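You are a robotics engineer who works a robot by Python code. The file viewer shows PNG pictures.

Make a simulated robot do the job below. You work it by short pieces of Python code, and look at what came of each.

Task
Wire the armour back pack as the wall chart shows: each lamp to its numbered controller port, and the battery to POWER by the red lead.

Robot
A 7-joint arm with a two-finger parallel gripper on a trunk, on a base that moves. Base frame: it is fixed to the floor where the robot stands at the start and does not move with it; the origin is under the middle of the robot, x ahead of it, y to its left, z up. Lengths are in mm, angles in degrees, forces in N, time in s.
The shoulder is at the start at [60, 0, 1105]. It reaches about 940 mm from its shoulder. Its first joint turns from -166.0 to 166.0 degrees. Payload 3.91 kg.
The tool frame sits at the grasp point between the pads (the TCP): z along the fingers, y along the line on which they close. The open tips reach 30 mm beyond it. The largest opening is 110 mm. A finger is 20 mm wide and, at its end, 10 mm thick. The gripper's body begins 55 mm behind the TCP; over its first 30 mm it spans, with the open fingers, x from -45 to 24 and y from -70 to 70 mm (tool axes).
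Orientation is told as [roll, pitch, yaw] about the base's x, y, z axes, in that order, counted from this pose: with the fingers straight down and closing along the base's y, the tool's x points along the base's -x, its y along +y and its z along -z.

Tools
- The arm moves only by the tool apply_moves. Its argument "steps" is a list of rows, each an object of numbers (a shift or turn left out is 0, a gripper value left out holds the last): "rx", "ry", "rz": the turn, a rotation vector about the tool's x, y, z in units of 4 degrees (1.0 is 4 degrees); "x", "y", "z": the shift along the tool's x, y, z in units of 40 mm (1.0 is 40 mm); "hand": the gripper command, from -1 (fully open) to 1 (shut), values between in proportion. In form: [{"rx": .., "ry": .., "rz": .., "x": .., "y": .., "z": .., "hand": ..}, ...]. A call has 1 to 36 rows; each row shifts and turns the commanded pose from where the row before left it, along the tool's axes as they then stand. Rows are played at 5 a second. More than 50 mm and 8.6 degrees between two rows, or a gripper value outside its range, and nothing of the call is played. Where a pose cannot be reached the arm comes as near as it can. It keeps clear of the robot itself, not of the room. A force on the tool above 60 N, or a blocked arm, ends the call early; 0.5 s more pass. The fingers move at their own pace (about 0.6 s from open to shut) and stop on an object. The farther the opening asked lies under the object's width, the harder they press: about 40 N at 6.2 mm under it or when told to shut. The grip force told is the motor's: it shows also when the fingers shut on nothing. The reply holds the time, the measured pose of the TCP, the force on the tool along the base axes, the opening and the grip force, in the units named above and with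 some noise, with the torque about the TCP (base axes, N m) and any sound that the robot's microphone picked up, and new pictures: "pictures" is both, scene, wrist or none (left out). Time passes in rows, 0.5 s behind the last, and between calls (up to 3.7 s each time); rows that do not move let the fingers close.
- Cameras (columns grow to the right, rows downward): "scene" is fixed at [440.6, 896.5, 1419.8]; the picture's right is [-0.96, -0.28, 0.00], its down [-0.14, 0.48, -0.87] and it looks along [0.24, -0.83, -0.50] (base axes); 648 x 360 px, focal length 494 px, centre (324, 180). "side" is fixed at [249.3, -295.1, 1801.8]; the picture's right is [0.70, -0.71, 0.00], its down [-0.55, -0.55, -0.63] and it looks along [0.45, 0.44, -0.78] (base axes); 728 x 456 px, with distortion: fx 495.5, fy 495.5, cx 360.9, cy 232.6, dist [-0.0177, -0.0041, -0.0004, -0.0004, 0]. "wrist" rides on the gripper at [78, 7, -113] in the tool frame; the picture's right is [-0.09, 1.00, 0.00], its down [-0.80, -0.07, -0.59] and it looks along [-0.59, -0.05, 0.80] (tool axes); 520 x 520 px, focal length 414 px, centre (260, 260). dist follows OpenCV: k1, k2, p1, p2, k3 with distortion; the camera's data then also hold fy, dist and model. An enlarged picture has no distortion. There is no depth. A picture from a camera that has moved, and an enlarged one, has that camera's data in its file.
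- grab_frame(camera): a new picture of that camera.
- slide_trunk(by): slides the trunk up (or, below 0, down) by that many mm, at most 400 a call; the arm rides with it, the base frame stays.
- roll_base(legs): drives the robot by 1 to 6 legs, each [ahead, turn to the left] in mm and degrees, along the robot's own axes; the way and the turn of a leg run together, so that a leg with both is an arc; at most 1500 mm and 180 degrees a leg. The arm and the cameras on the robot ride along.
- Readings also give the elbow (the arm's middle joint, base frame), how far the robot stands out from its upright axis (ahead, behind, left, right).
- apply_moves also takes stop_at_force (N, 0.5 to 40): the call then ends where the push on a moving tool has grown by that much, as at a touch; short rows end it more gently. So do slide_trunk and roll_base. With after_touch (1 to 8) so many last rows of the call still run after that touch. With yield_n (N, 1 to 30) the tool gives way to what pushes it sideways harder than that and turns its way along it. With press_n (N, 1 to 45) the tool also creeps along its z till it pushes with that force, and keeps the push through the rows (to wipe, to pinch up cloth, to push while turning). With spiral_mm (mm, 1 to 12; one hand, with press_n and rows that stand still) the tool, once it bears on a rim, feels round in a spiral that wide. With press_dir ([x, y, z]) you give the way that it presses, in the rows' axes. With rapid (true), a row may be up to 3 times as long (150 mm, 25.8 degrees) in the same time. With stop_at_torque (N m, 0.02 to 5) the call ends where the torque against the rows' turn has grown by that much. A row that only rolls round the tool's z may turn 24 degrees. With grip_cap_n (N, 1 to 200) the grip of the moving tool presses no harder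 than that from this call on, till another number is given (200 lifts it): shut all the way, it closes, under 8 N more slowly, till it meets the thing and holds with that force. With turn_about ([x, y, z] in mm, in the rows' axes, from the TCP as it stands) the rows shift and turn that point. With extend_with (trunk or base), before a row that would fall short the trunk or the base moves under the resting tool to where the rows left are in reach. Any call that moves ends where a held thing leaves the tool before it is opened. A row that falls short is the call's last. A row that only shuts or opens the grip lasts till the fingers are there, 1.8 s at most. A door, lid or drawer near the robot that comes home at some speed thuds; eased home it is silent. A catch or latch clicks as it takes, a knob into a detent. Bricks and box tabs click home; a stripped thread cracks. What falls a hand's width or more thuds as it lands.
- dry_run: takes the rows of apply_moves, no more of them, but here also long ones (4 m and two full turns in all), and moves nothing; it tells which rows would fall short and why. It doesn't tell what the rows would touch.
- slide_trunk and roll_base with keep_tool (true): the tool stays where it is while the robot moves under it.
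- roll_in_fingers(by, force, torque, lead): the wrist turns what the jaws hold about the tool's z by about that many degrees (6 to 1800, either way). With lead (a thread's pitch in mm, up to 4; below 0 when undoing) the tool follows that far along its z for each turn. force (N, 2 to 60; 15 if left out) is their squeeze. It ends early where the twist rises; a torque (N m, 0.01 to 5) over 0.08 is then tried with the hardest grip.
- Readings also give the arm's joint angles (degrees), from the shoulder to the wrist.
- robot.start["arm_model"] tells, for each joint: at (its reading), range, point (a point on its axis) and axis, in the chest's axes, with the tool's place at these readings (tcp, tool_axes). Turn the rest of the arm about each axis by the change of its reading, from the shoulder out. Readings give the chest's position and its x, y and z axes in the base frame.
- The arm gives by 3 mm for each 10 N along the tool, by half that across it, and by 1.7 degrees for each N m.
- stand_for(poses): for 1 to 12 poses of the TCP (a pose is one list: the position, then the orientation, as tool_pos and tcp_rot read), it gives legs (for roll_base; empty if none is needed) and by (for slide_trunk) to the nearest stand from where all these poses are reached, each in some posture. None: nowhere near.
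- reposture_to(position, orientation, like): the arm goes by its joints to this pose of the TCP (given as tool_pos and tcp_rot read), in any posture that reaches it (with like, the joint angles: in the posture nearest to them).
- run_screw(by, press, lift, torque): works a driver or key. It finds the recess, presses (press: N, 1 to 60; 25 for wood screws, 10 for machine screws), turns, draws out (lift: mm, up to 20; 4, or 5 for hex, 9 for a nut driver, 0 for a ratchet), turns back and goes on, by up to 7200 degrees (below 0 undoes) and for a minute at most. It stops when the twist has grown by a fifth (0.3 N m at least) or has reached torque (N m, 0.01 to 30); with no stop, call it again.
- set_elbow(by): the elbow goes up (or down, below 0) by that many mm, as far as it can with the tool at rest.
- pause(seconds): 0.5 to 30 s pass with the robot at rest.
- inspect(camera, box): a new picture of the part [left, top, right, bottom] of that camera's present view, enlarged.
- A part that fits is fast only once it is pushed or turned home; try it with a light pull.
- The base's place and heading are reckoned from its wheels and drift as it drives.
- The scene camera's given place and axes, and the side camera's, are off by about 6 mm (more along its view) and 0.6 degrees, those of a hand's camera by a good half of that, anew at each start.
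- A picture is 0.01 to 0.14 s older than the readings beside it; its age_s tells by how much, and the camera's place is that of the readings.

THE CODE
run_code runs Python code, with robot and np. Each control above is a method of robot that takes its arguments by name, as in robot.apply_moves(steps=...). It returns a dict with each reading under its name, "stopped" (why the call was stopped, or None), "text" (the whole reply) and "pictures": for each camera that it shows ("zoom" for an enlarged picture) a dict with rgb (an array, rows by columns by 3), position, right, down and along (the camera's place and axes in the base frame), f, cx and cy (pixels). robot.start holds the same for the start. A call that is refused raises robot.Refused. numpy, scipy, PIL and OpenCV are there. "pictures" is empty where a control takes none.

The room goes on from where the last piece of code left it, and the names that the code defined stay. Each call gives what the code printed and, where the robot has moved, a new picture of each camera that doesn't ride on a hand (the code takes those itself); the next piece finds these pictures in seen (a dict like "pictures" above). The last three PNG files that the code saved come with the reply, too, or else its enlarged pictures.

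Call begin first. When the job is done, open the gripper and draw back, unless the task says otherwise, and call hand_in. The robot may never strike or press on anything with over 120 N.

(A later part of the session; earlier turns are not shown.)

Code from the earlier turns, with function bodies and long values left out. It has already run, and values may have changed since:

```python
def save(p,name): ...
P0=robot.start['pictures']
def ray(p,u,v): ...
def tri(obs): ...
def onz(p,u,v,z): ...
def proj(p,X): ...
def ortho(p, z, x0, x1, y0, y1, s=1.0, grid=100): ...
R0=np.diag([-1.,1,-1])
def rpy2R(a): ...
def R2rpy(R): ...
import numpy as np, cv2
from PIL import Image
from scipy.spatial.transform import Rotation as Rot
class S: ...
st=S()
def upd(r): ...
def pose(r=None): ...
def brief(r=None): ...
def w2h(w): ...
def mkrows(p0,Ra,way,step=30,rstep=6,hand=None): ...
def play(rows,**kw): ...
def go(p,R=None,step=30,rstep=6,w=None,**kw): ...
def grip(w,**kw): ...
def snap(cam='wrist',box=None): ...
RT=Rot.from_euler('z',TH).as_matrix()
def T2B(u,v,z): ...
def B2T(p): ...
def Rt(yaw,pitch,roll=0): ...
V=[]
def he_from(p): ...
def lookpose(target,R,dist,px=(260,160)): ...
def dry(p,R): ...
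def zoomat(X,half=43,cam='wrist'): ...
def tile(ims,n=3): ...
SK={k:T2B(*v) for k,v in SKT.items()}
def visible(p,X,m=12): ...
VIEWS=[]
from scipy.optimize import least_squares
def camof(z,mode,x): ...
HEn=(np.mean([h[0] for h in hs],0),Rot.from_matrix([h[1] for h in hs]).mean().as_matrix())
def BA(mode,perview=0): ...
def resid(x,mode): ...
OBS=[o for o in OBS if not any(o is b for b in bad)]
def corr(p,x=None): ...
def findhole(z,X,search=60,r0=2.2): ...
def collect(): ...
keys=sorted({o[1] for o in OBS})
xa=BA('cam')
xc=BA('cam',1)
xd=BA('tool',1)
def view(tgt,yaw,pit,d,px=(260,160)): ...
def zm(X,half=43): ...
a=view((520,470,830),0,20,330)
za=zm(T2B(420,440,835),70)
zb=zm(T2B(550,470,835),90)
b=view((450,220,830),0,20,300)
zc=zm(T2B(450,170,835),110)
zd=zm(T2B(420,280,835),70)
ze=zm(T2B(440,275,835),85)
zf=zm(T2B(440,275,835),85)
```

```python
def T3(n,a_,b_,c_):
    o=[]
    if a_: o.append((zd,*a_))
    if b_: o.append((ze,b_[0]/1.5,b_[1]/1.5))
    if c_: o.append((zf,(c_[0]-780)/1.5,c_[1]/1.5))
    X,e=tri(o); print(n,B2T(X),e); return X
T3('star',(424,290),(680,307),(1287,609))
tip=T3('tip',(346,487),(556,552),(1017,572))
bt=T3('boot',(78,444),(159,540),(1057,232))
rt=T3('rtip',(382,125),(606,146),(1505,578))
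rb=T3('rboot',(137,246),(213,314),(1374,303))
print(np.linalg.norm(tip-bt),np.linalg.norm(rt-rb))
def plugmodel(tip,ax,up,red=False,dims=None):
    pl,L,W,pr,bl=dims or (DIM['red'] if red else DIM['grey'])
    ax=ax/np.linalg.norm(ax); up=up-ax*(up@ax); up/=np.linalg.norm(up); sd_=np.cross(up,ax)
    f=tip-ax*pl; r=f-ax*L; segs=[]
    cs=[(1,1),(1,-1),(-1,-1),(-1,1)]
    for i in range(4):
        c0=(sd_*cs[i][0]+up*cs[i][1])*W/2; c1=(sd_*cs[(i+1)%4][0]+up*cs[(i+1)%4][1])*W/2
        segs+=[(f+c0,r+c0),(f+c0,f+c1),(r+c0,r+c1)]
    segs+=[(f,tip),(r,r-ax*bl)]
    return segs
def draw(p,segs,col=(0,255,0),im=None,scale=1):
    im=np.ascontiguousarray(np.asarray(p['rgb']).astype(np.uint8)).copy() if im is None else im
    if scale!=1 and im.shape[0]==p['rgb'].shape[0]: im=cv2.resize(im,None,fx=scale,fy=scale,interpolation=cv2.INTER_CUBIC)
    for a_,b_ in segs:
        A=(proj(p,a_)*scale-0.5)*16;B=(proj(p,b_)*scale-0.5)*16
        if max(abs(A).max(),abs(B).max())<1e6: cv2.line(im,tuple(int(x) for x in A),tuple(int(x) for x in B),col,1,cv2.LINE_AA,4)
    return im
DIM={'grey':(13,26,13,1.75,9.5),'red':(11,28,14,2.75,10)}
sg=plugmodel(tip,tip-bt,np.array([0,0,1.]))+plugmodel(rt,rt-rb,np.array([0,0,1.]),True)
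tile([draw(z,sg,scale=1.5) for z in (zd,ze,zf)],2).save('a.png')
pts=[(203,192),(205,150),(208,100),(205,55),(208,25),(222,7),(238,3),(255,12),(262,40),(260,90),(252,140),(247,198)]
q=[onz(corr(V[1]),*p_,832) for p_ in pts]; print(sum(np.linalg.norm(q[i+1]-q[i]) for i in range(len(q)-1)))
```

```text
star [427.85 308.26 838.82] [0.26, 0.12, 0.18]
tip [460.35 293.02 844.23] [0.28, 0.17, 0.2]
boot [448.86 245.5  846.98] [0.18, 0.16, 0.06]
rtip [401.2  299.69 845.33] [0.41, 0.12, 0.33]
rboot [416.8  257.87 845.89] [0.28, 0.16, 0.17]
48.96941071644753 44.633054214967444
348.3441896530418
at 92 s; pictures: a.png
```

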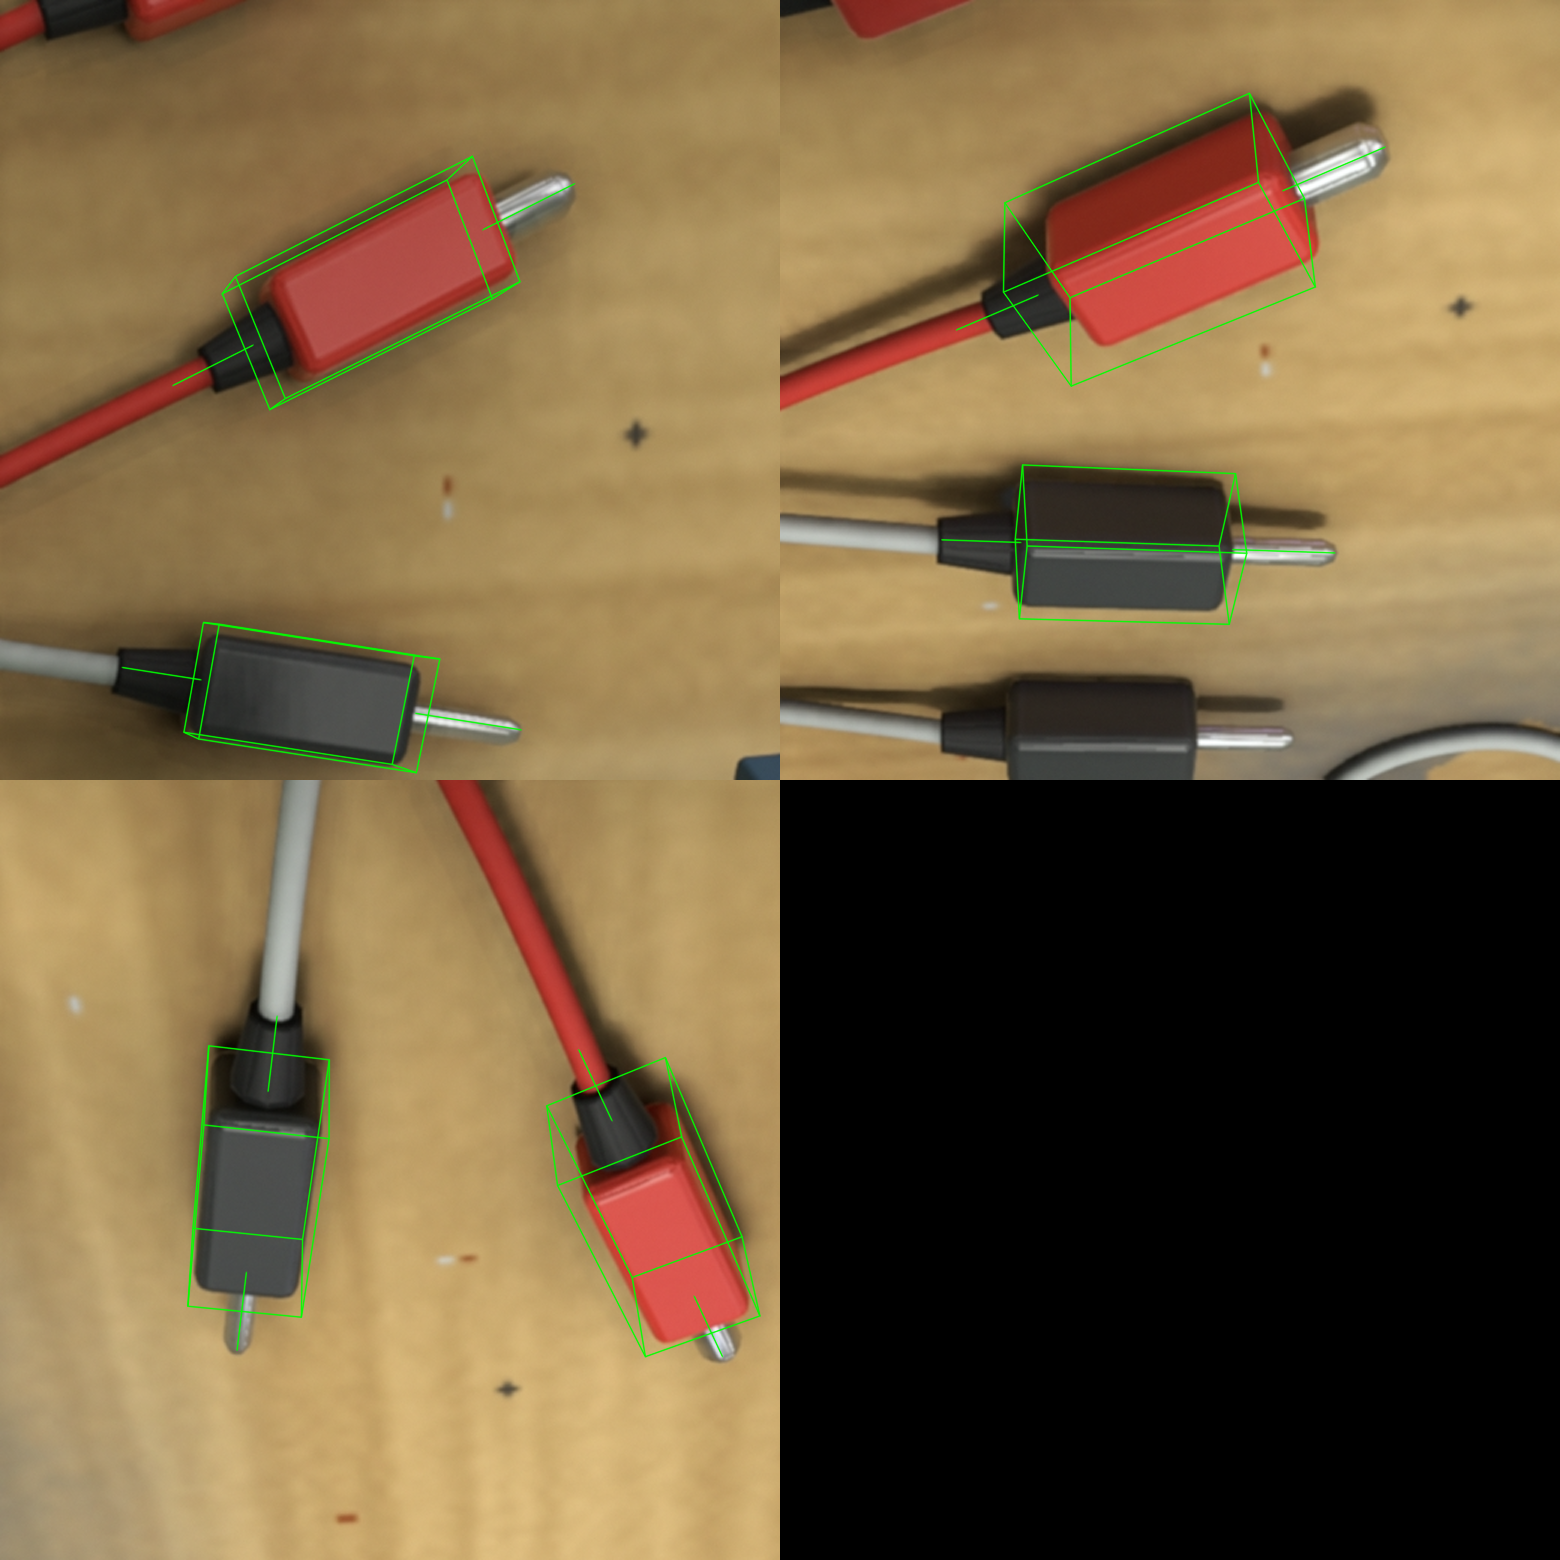

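```python
DIM={'grey':(14,26,12,1.75,9),'red':(10,26,12,2.75,9)}
ZT=839.0
AM=robot.start['arm_model']
AX=[np.array(a)/np.linalg.norm(a) for a in AM['axis']];PT=[np.array(a) for a in AM['point']]
def FK(q,r=None):
    r=r or st.last
    R=np.eye(3);t=np.zeros(3);pts=[]
    for i in range(7):
        pts.append(R@PT[i]+t)
        Ri=Rot.from_rotvec(AX[i]*np.radians(q[i]-AM['at'][i])).as_matrix()
        t=R@(PT[i]-Ri@PT[i])+t;R=R@Ri
    Rc=np.array(r['chest axes']).T;pc=np.array(r['chest position'])
    Rc=Rot.from_euler('z',r['robot x, y, heading'][2],degrees=True).as_matrix()
    return pc+Rc@(R@np.array(AM['tcp'])+t),Rc@R@np.array(AM['tool_axes']).T,[pc+Rc@p for p in pts]
f=FK(st.last['joint angles']);print(f[0],st.last['tool_pos'],R2rpy(f[1]),st.last['tcp_rot'],f[2][3],st.last['elbow'])
st.yaw=90.
def curyp():
    p,R=pose(); e=Rot.from_matrix(RT.T@R@R0).as_euler('ZYX',degrees=True)
    e[0]+=360*np.round((st.yaw-e[0])/360); st.yaw=e[0]; return B2T(p),e
def ypway(ways,start=None):
    # ways: list of (uvz, yaw, pitch[, roll]); yaw unwrapped
    p,e=start or curyp(); out=[]
    for w in ways:
        pt=np.array(w[0],float); et=np.array([w[1],w[2],w[3] if len(w)>3 else 0.])
        n=int(max(1,np.ceil(np.linalg.norm(et-e)/5.9)))
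        for i in range(1,n+1): out.append((T2B(*(p+(pt-p)*i/n)),Rt(*(e+(et-e)*i/n))))
        p,e=pt,et
    return out,e
def dryyp(ways):
    way,e=ypway(ways); p0,Ra=pose()
    k=int(np.ceil(len(way)/30)); way=way[k-1::k]+([way[-1]] if len(way)%k else [])
    rows=mkrows(p0,Ra,way,4000,90)
    return robot.dry_run(steps=rows)['text']
def goyp(ways,step=30,w=None,quiet=False,**kw):
    way,e=ypway(ways); p0,Ra=pose()
    r=play(mkrows(p0,Ra,way,step,6.5,None if w is None else w2h(w)),**kw); st.yaw=e[0] if not r['stopped'] else (st.yaw+e[0])/2
    if not quiet or r['stopped'] or 'out of reach' in r['text']: rep()
    return r
def rep():
    p,e=curyp(); r=st.last
    print('uvz',p,'ypr',e,'F',r.get('mean force',r['force']),'w',r['gripper_width'],'gf',r['grip_force'],'q',r['joint angles'],'STOP:'+str(r['stopped']) if r['stopped'] else '')
    ex=[l for l in r['text'].split('\n') if l.split(':')[0] not in ('time','tool_pos','tcp_rot','force','mean force','torque','gripper_width','grip_force','joint angles','elbow','trunk travel left (down, up)','robot x, y, heading','stands out','chest position','chest axes',"joints allow a turn about the tool's z of")]
    if ex: print('   ',ex)
def view(tgt,yaw,pit,d,px=(260,160),step=30):
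    R=Rt(yaw,pit); pp=lookpose(T2B(*tgt),R,d,px); goyp([(B2T(pp),yaw,pit)],quiet=True,step=step)
    upd(robot.pause(seconds=0.6)); return corr(snap())
goyp([((450,300,1050),60,0)])
upd(robot.slide_trunk(by=20))
a=view((780,370,845),0,5,330); rep()
za=zm(T2B(850,320,845),70)
tile([a,za],2).save('a.png')
```

```text
[497.4   54.22 926.91] [497.2, 55.6, 925.9] [  0.19 -14.71  67.86] [0.3, -14.7, 67.9] [ 318.22  173.09 1390.37] [317.3, 173.9, 1388.5]
uvz [ 447.66  299.68 1050.1 ] ypr [59.8 -0.2 -0.3] F [0.9, -0.1, 0.4] w 110.0 gf 0.1 q [39.6, 22.3, 10.8, 114.3, -5.6, 43.5, -84.4] 
uvz [ 748.73  372.03 1039.2 ] ypr [-0.2  5.  -0.2] F [-0.13, 0.26, -0.13] w 110.0 gf 0.2 q [11.8, 70.1, -3.7, 28.6, 2.3, 86.2, -12.4]
at 98 s; pictures: scene, side, a.png
```

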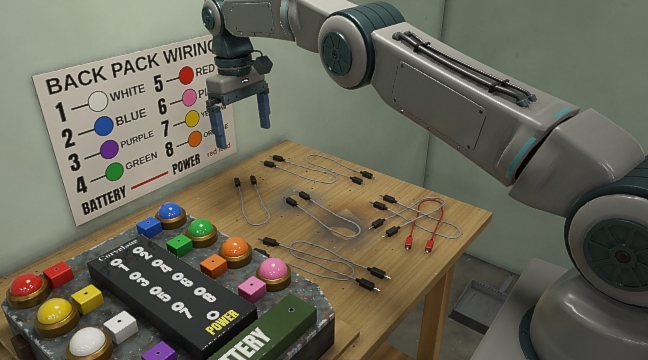

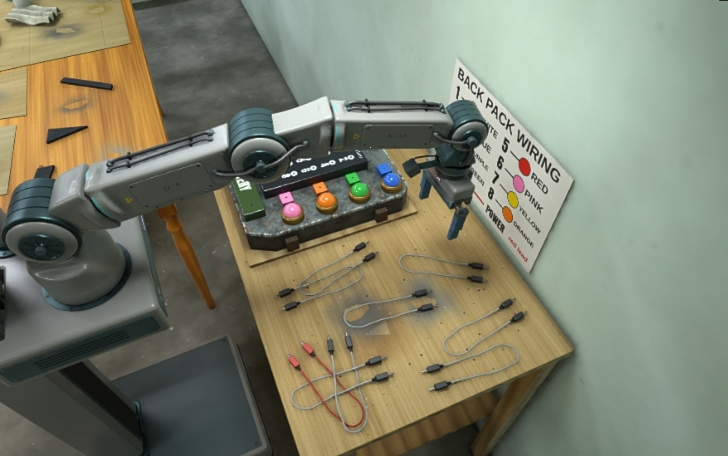

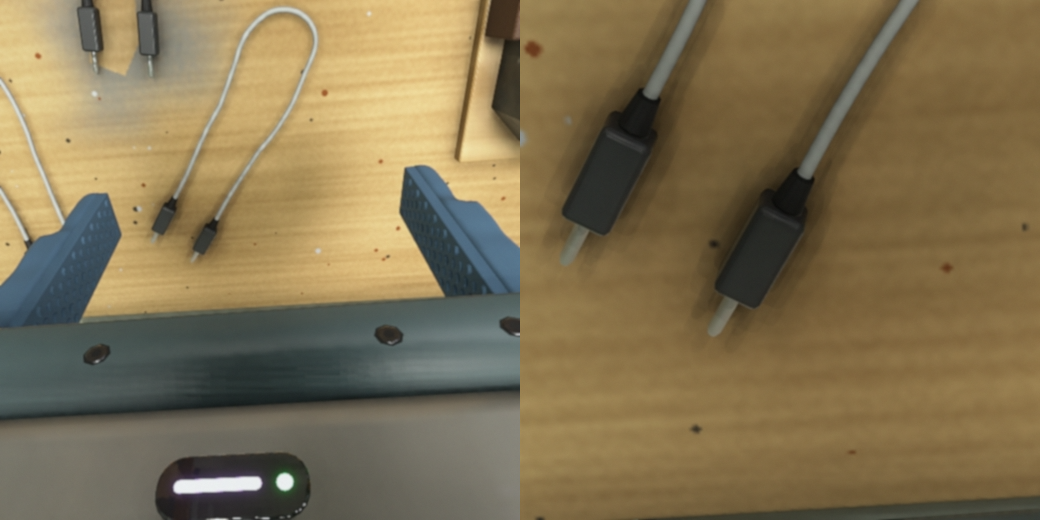

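```python
def flatplug(z,tip,boot,zs=None,red=False):
    zs=ZT if zs is None else zs
    t=onz(z,*tip,zs+6); b=onz(z,*boot,zs+6); ax=(t-b); L=np.linalg.norm(ax); ax/=L
    Ln=45 if red else 49
    mid=(t+b)/2; t=mid+ax*Ln/2
    front=t-ax*(10 if red else 14)
    axT=B2T(ax); phi=np.degrees(np.arctan2(axT[1],axT[0]))
    print('front',B2T(front),'phi %.1f len %.1f'%(phi,L))
    return dict(front=front,ax=ax,phi=phi,zs=zs,red=red,tip=t)
def pickpose(pl,a,yaw,sc=-15.,h=0.8):
    # lower finger corner at s=sc, h above the surface
    R=Rt(yaw,a); C=pl['front']+pl['ax']*sc; C[2]=pl['zs']+h
    tcp=C-R@np.array([-10.,0,30.])
    return B2T(tcp)
p1=flatplug(za,(192,334),(286,175)); p2=flatplug(za,(45,264),(131,94))
for pl in (p1,):
    yaw=pl['phi']+180; g=pickpose(pl,55,yaw); print(g,yaw)
    print(dryyp([((650,400,1050),yaw,10),(g+[0,0,80],yaw,55),(g,yaw,55)]))
```

```text
front [856.93 308.64 845.  ] phi -35.8 len 49.2
front [834.63 277.6  845.  ] phi -35.3 len 49.5
[829.48 328.43 865.2 ] 144.20811619030815
every row is in reach
at 98 s; pictures: scene, side
```

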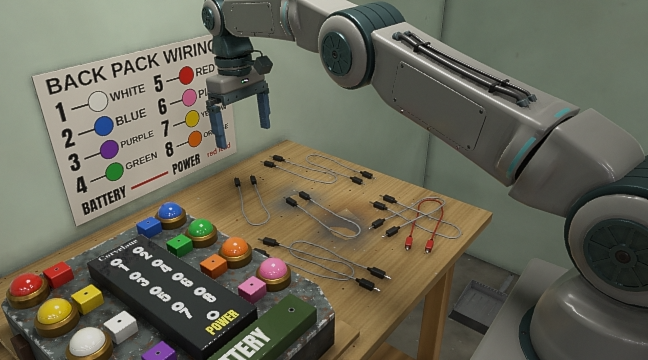

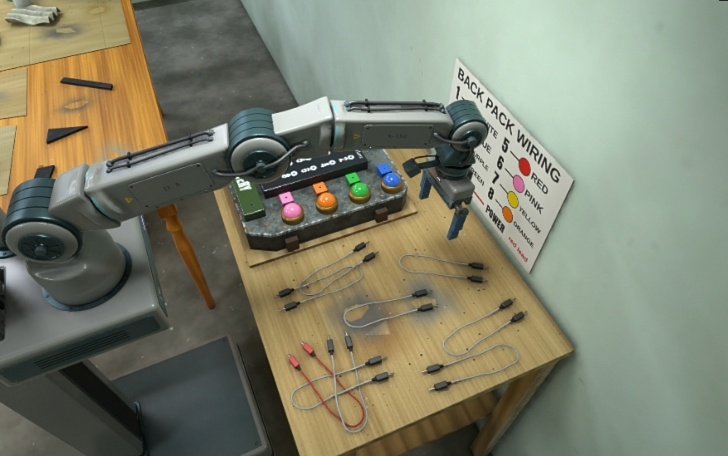

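```python
goyp([((650,400,1050),yaw,10)],w=28)
goyp([(g+[0,0,80],yaw,55)]); upd(robot.pause(seconds=0.6))
print([B2T(x) for x in FK(st.last['joint angles'])[2][3:]])
a=corr(snap()); za=zm(p1['front'],70)
sg=plugmodel(p1['tip'],p1['ax'],np.array([0,0,1.]))
tile([draw(a,sg),draw(za,sg)],2).save('a.png')
```

```text
uvz [ 651.22  400.79 1051.5 ] ypr [144.5   9.9   0.1] F [0.4, 0.0, 0.7] w 27.9 gf 0.0 q [26.0, 41.3, 22.9, 88.1, -26.9, 47.0, -135.6] 
uvz [828.5  327.47 945.  ] ypr [143.4  54.9  -0.3] F [-1.0, -0.2, 0.3] w 27.9 gf 0.0 q [-10.6, 73.6, -39.3, 67.5, -50.5, 1.6, -80.0] 
[array([ 429.68,  573.82, 1242.97]), array([ 532.97,  537.28, 1198.68]), array([ 693.22,  427.09, 1061.41]), array([ 739.5 ,  393.23, 1021.26])]
at 106 s; pictures: scene, side, a.png
```

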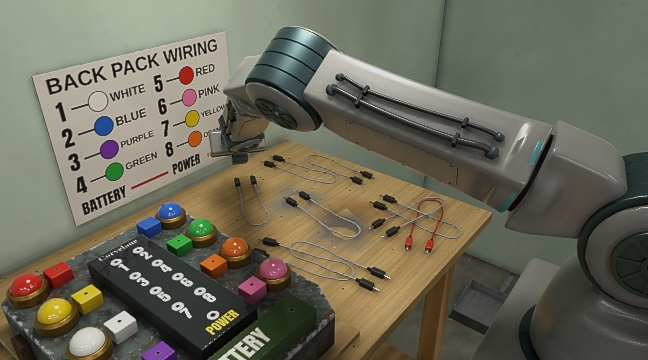

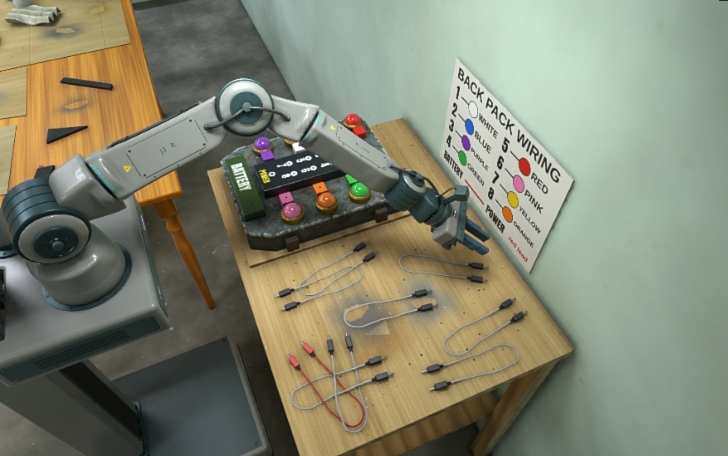

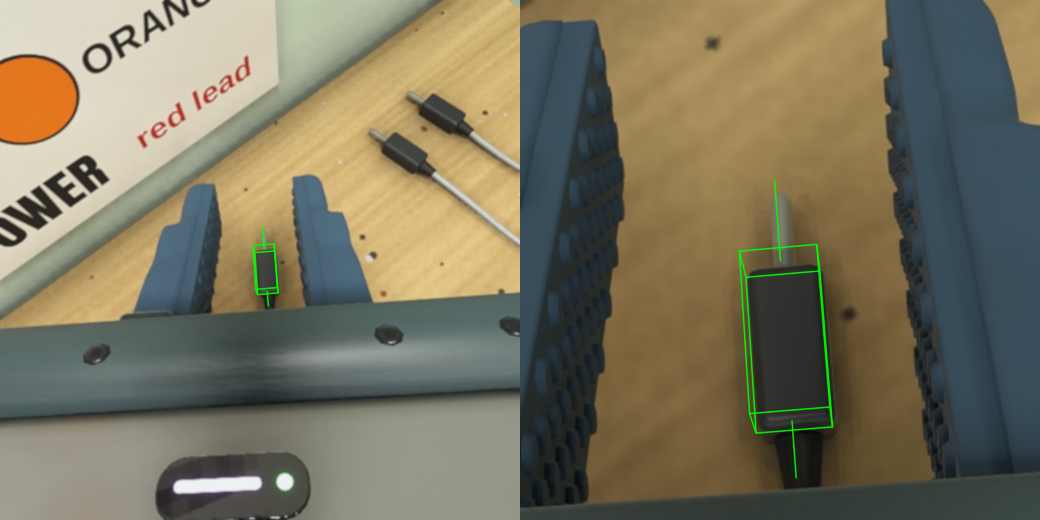

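```python
t_=onz(za,263,192,ZT+6); f_=onz(za,263,268,ZT+11.5); r_=onz(za,273,432,ZT+11.5)
print(B2T(t_),B2T(f_),B2T(r_),np.linalg.norm(f_-r_),B2T(p1['tip']),B2T(p1['front']))
p1['front']=t_-p1['ax']*14; p1['tip']=t_
g=pickpose(p1,55,yaw)
goyp([(g+[0,0,12],yaw,55)],step=20); goyp([(g+[0,0,12],yaw,55)]); upd(robot.pause(seconds=0.6)); rep(); print(g)
a=corr(snap()); za=zm(p1['front'],80)
sg=plugmodel(p1['tip'],p1['ax'],np.array([0,0,1.]))
def fingers(r=None):
    p,R=pose(r); w=(r or st.last)['gripper_width']/2; S=[]
    for s in (-1,1):
        c=[p+R@np.array([x,s*w,z]) for x,z in [(10,-20),(10,30),(-10,30),(-10,-20)]]
        S+=[(c[0],c[1]),(c[1],c[2]),(c[2],c[3])]
    return S
tile([draw(a,sg+fingers()),draw(za,sg+fingers())],2).save('a.png')
```

```text
[865.79 300.77 845.  ] [854.02 310.09 850.5 ] [833.08 325.54 850.5 ] 26.015530710765333 [868.28 300.45 845.  ] [856.93 308.64 845.  ]
uvz [828.4  329.05 877.2 ] ypr [144.4  55.   -0.1] F [-1.5, -0.4, -0.4] w 27.9 gf 0.0 q [-12.8, 84.3, -46.7, 63.2, -45.5, -2.4, -74.7] 
uvz [826.33 327.77 877.9 ] ypr [144.   55.1  -0.2] F [0.6, -0.1, 0.1] w 27.9 gf 0.0 q [-13.1, 84.3, -46.9, 63.6, -45.3, -2.2, -74.5] 
uvz [826.37 327.68 878.1 ] ypr [144.   55.1  -0.2] F [-0.09, 0.36, -0.25] w 27.9 gf 0.0 q [-13.1, 84.2, -46.8, 63.6, -45.3, -2.2, -74.5] 
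[826.99 328.74 865.2 ]
at 109 s; pictures: scene, side, a.png
```

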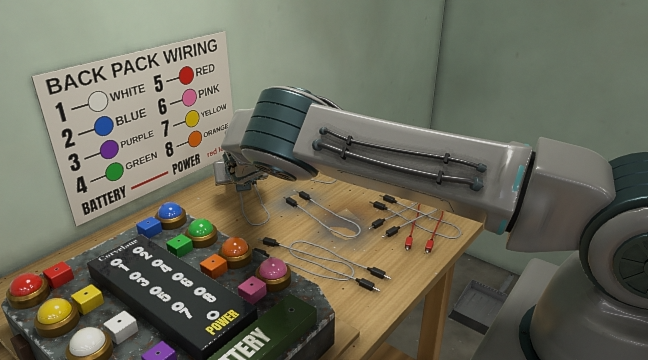

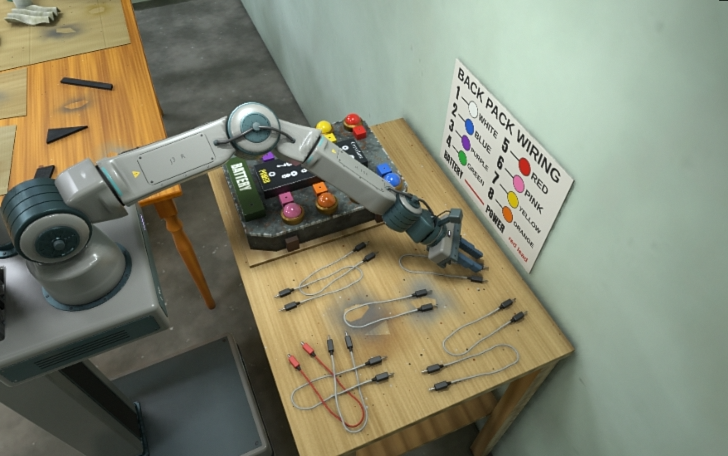

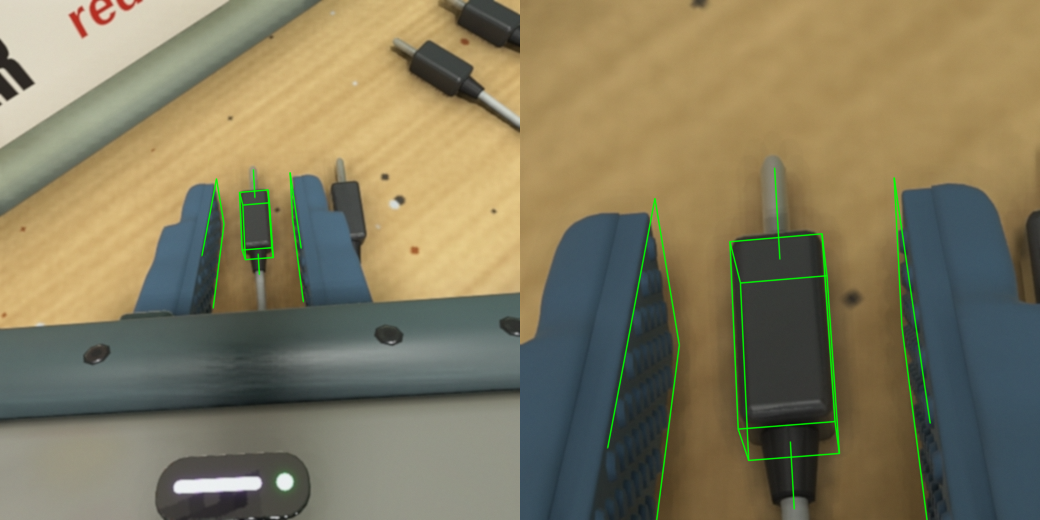

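```python
def rel(d,step=2,**kw):
    p0,Ra=pose(); return play(mkrows(p0,Ra,[(p0+T2B(*d),None)],step),**kw)
r=rel((0,0,-17),step=1.5,stop_at_force=2.5); rep(); print(g)
upd(robot.pause(seconds=0.6)); rep()
```

```text
uvz [825.76 328.62 865.1 ] ypr [144.1  55.1  -0.1] F [-0.6, -0.6, 1.1] w 27.9 gf 0.6 q [-13.6, 86.1, -48.2, 63.0, -44.1, -2.6, -73.5] STOP:stopped in row 10: the force on the tool changed by as much as was asked; the commanded pose now lies on the row's line, as far along as the tool got
    ["stopped in row 10: the force on the tool changed by as much as was asked; the commanded pose now lies on the row's line, as far along as the tool got"]
[826.99 328.74 865.2 ]
uvz [825.76 328.62 865.1 ] ypr [144.   55.1  -0.1] F [-0.4, -0.05, 0.64] w 27.9 gf 0.5 q [-13.6, 86.1, -48.1, 63.0, -44.1, -2.6, -73.6]
at 112 s; pictures: scene, side
```

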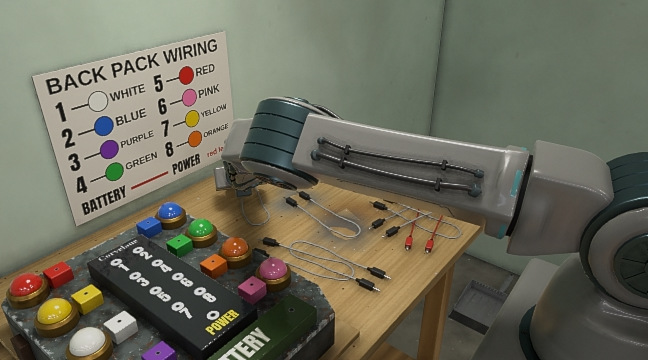

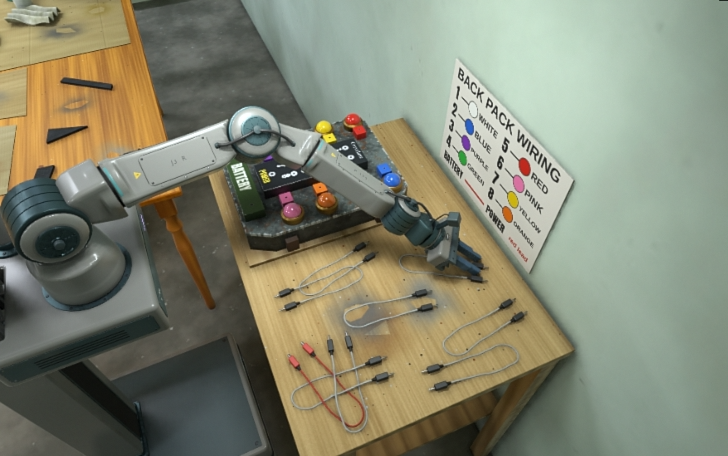

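```python
BOX=(180,140,340,300)
z0=corr(snap('wrist',BOX))
grip(0); upd(robot.pause(seconds=0.6)); rep()
z1=corr(snap('wrist',BOX))
rel((0,0,40),step=8); upd(robot.pause(seconds=0.6)); rep()
z2=corr(snap('wrist',BOX))
tile([z0,z1,z2],3).save('a.png')
```

```text
uvz [825.82 328.75 865.1 ] ypr [144.1  55.1  -0.1] F [-0.12, -0.23, 0.41] w 10.9 gf 39.9 q [-13.6, 86.1, -48.1, 62.9, -44.1, -2.5, -73.6] 
uvz [825.05 329.84 907.  ] ypr [144.1  55.1  -0.1] F [0.03, -0.16, -0.3] w 10.9 gf 39.6 q [-13.2, 79.9, -45.1, 66.5, -47.5, -1.8, -75.8]
at 115 s; pictures: scene, side, a.png
```

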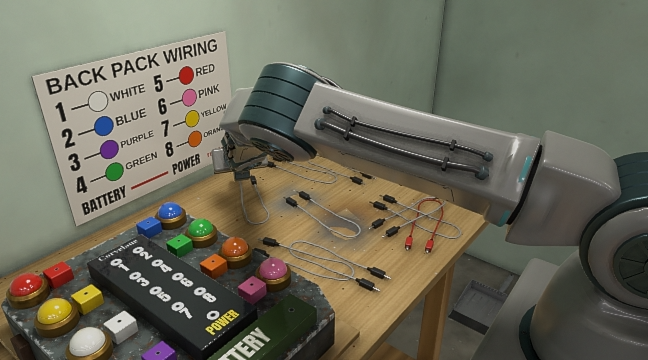

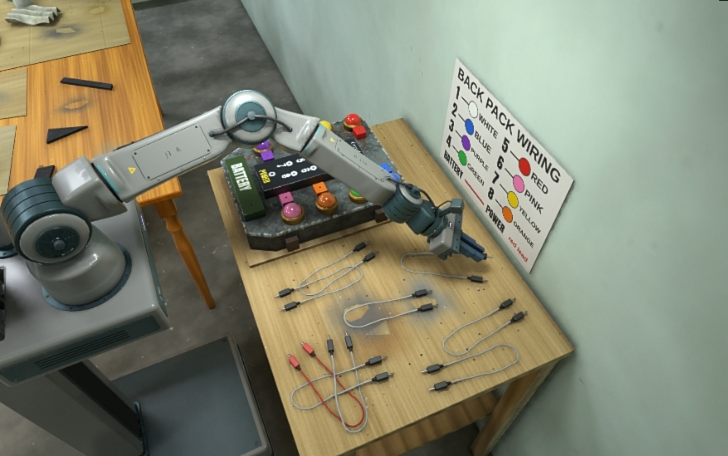

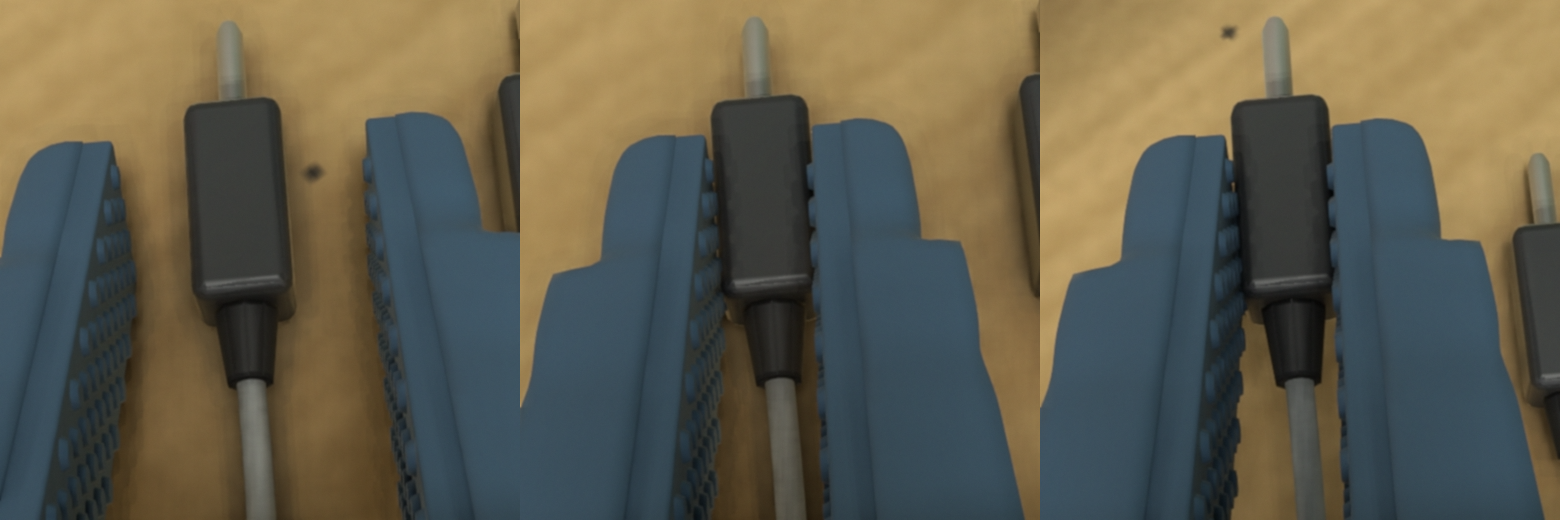

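```python
CT=(HEn[0]+HEn[1]@xd[:3], HEn[1]@Rot.from_rotvec(xd[3:6]/57.3).as_matrix()); print(CT[0])
def tcam(z):
    q=dict(z); q['position']=CT[0]; q['right'],q['down'],q['along']=CT[1].T; return q
def inhand(z,tip,a=55,depth=20.1):
    up=np.array([np.sin(np.radians(a)),0,-np.cos(np.radians(a))]); ax=np.array([np.cos(np.radians(a)),0,np.sin(np.radians(a))])
    o,d=ray(tcam(z),*tip); t=o+d*(-depth-o@up)/(d@up)
    return t,ax,up
ht,hax,hup=inhand(z1,(235,17)); print(ht)
sg=plugmodel(ht,hax,hup)
tile([draw(tcam(z2),sg,scale=1.5)]).save('a.png')
goyp([((760,360,1050),144,20),((660,400,1200),100,0),((660,420,1290),60,-20)],step=20)
upd(robot.pause(seconds=2))
save(snap('scene',[150,0,450,300]),'b.png')
```

```text
[  76.65    7.96 -113.1 ]
[13.99 -0.53 55.02]
uvz [ 659.64  419.26 1287.9 ] ypr [ 60.1 -20.   -0.2] F [-0.5, 0.3, -0.7] w 10.8 gf 39.7 q [28.5, 34.1, 21.5, 60.4, 7.1, 80.4, -71.1]
at 126 s; pictures: scene, side, a.png, b.png
```

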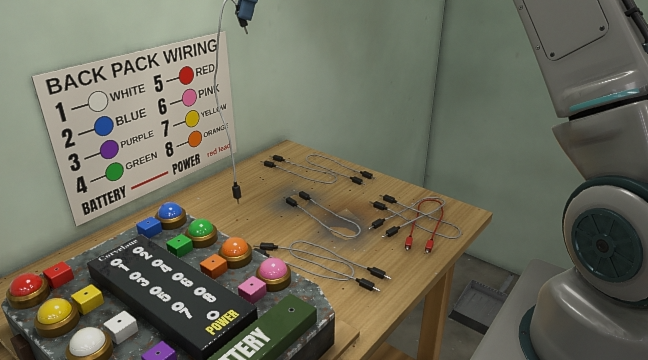

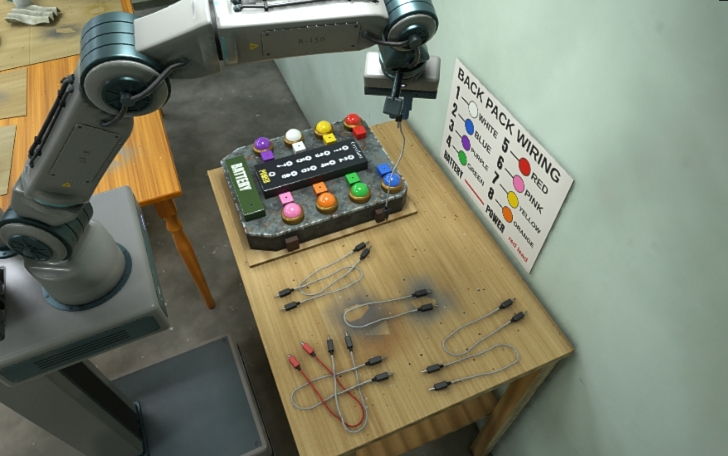

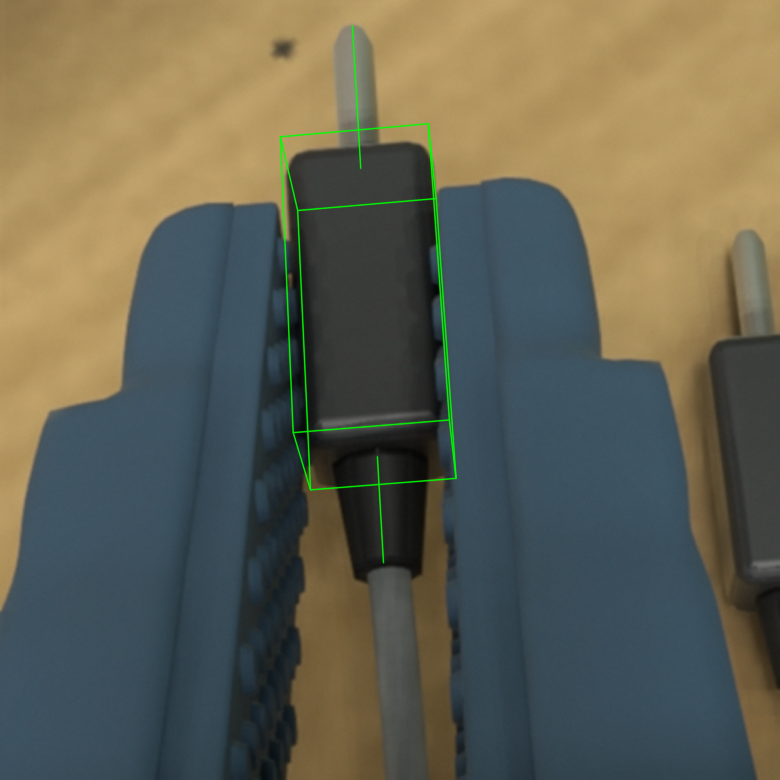

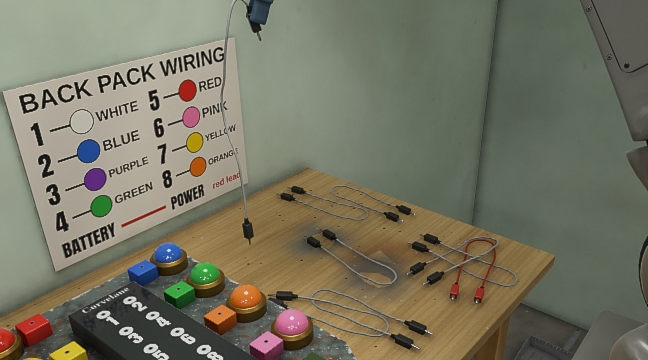

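```python
FO={'side':[],'scene':[]}
def zfix(cam,X,half,cor=None):
    p=P0[cam] if cor is None else cor(P0[cam]); H,W=p['rgb'].shape[:2]
    u,v=proj(p,X); hx=half*W/H
    u=np.clip(u,hx,W-hx); v=np.clip(v,half,H-half)
    return snap(cam,[round(u-hx),round(v-half),round(u+hx),round(v+half)])
s1=zfix('side',T2B(570,700,942),76); s2=zfix('scene',T2B(570,690,942),85); s3=zfix('side',T2B(430,290,842),38); s4=zfix('scene',T2B(430,290,842),30)
def mark(z,pts,scale=1):
    im=np.asarray(z['rgb']).astype(np.uint8).copy()
    if scale!=1: im=cv2.resize(im,None,fx=scale,fy=scale,interpolation=cv2.INTER_CUBIC)
    for X in pts:
        u,v=proj(z,X)*scale
        if abs(u)<1e4 and abs(v)<1e4: cv2.drawMarker(im,(int(u),int(v)),(0,255,0),cv2.MARKER_CROSS,9,1)
    return im
KP=[T2B(460.35,293.02,844.2),T2B(401.2,299.7,845.3),T2B(427.85,308.26,838.8)]
tile([mark(s1,SK.values()),mark(s3,KP),mark(s2,SK.values()),mark(s4,KP)],2).save('a.png')
```

```text
at 126 s; pictures: a.png
```

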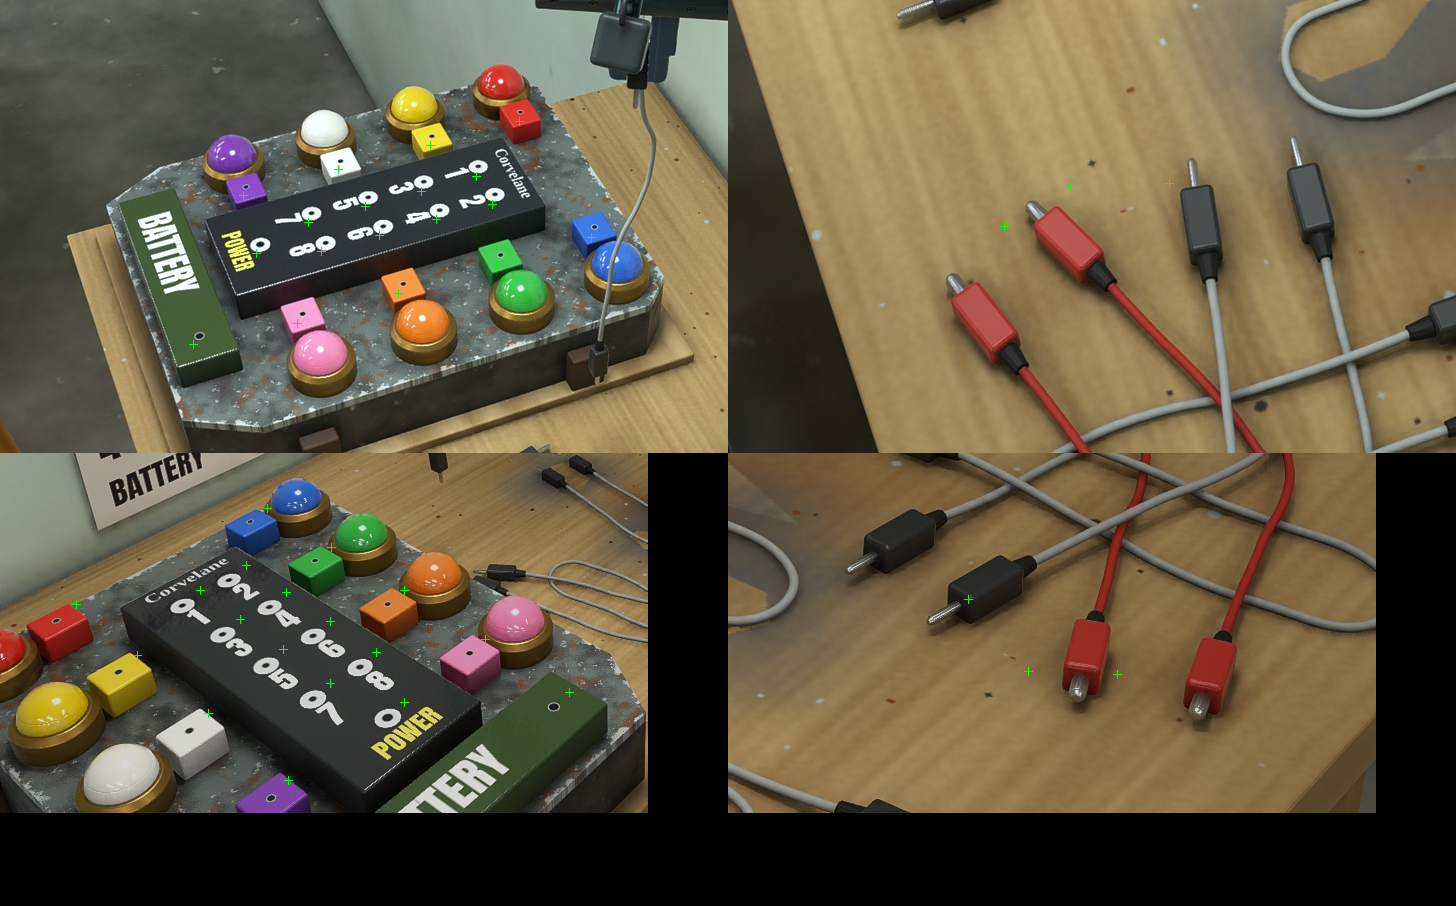

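```python
o1={'red':(521,112),'yellow':(432,136),'white':(341,161),'purple':(246,186),'1':(478,166.5),'2':(494,194.5),'3':(424,182),'4':(439.5,210.5),'5':(368,198),'6':(383,227),'7':(311.5,213.5),'8':(325.5,243),'P':(260.5,245),'B':(199.5,336),'pink':(303,314),'orange':(403,284),'green':(500.5,255.5),'blue':(594.5,227)}
o2={'red':(58,618),'yellow':(118.5,672),'white':(189.5,731),'purple':(271,798),'1':(182,606),'2':(229.5,580.5),'3':(222.5,635),'4':(269.5,608),'5':(265.5,666),'6':(313.5,637),'7':(312.5,699.5),'8':(360,668),'P':(387.5,718),'B':(554,706.5),'pink':(469.5,653),'orange':(388,604),'green':(315,560.5),'blue':(250,521.5)}
FO['side']=[(s1,SK[k],*v) for k,v in o1.items()]+[(s3,KP[0],1192-728,158),(s3,KP[1],1028-728,203),(s3,KP[2],1092-728,163),(P0['side'],T2B(865.8,300.8,845),489.5,268)]
FO['scene']=[(s2,SK[k],v[0],v[1]-453) for k,v in o2.items()]+[(s4,KP[0],928-728,622-453),(s4,KP[1],1078-728,694-453),(s4,KP[2],989-728,694.5-453)]
FX={}
for cam in FO:
    def res(x):
        out=[]
        for z,X,u,v in FO[cam]:
            o,d=ray(corr(z,x),u,v); e=(X-o)-d*((X-o)@d); out+=list(e*(0.3 if z.get('dist') is not None else 1))
        return np.array(out+list(x[:3]*0.03)+list(x[3:6]*0.3))
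    s=least_squares(res,np.zeros(6)); FX[cam]=s.x; print(cam,s.x,np.sqrt(np.mean(s.fun[:-6]**2)),abs(s.fun[:-6]).max())
def fsnap(cam,X=None,half=40):
    c=lambda p:corr(p,FX[cam])
    return c(snap(cam)) if X is None else c(zfix(cam,X,half,c))
a=fsnap('scene');b=fsnap('side')
Xb,e=tri([(a,238,203),(b,388,215)]);print(B2T(Xb),e)
p,R=pose();print('A tip',B2T(p+R@ht))
s1=fsnap('side',p+R@ht,38);s2=fsnap('scene',p+R@ht,30)
sg=plugmodel(p+R@ht,R@hax,R@hup)
tile([draw(s1,sg),draw(s2,sg)],2).save('a.png')
```

```text
side [-14.88   3.13  -5.54  -0.28   0.52   0.49] 0.24153381168415072 0.6875384240747735
scene [ 5.49 -8.96  1.77 -0.06  0.49  0.35] 0.3844723594336861 1.5861216902418391
[677.84 471.75 933.8 ] [6.65, 6.65]
A tip [ 663.16  424.22 1231.42]
at 126 s; pictures: a.png
```

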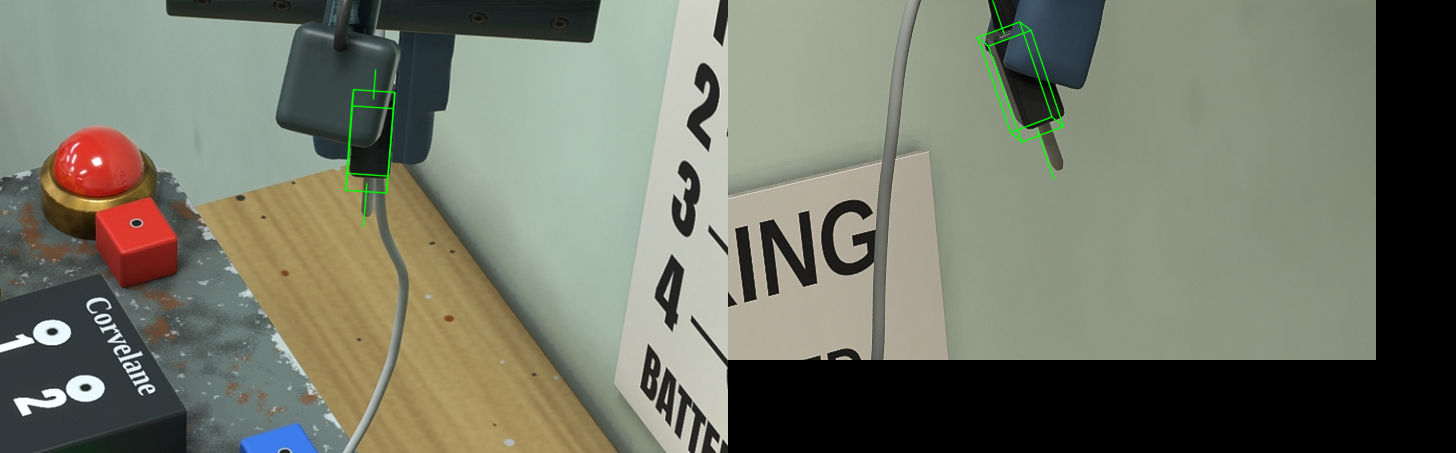

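```python
goyp([((755,465,1240),-30,-35)],step=12); upd(robot.pause(seconds=3))
a=fsnap('scene',T2B(800,440,880),60);b=fsnap('side',T2B(800,440,880),60)
goyp([((755,465,1195),-30,-35),((700,465,1150),-30,-35),((640,470,1090),-30,-35)],step=8); upd(robot.pause(seconds=1))
c=fsnap('scene',T2B(780,440,880),60);d=fsnap('side',T2B(780,440,880),60)
tile([a,b,c,d],2).save('a.png')
```

```text
uvz [ 756.04  465.93 1242.6 ] ypr [-30.1 -34.7  -0.2] F [0.8, -0.2, 0.7] w 10.8 gf 40.4 q [-8.6, 35.5, -15.7, 68.9, -10.1, 46.2, 34.3] 
uvz [ 639.23  469.04 1090.3 ] ypr [-30.  -34.9  -0.1] F [0.2, -0.2, -1.1] w 10.8 gf 39.5 q [-21.4, 30.2, -27.4, 108.7, -17.5, 14.5, 47.7]
at 139 s; pictures: scene, side, a.png
```

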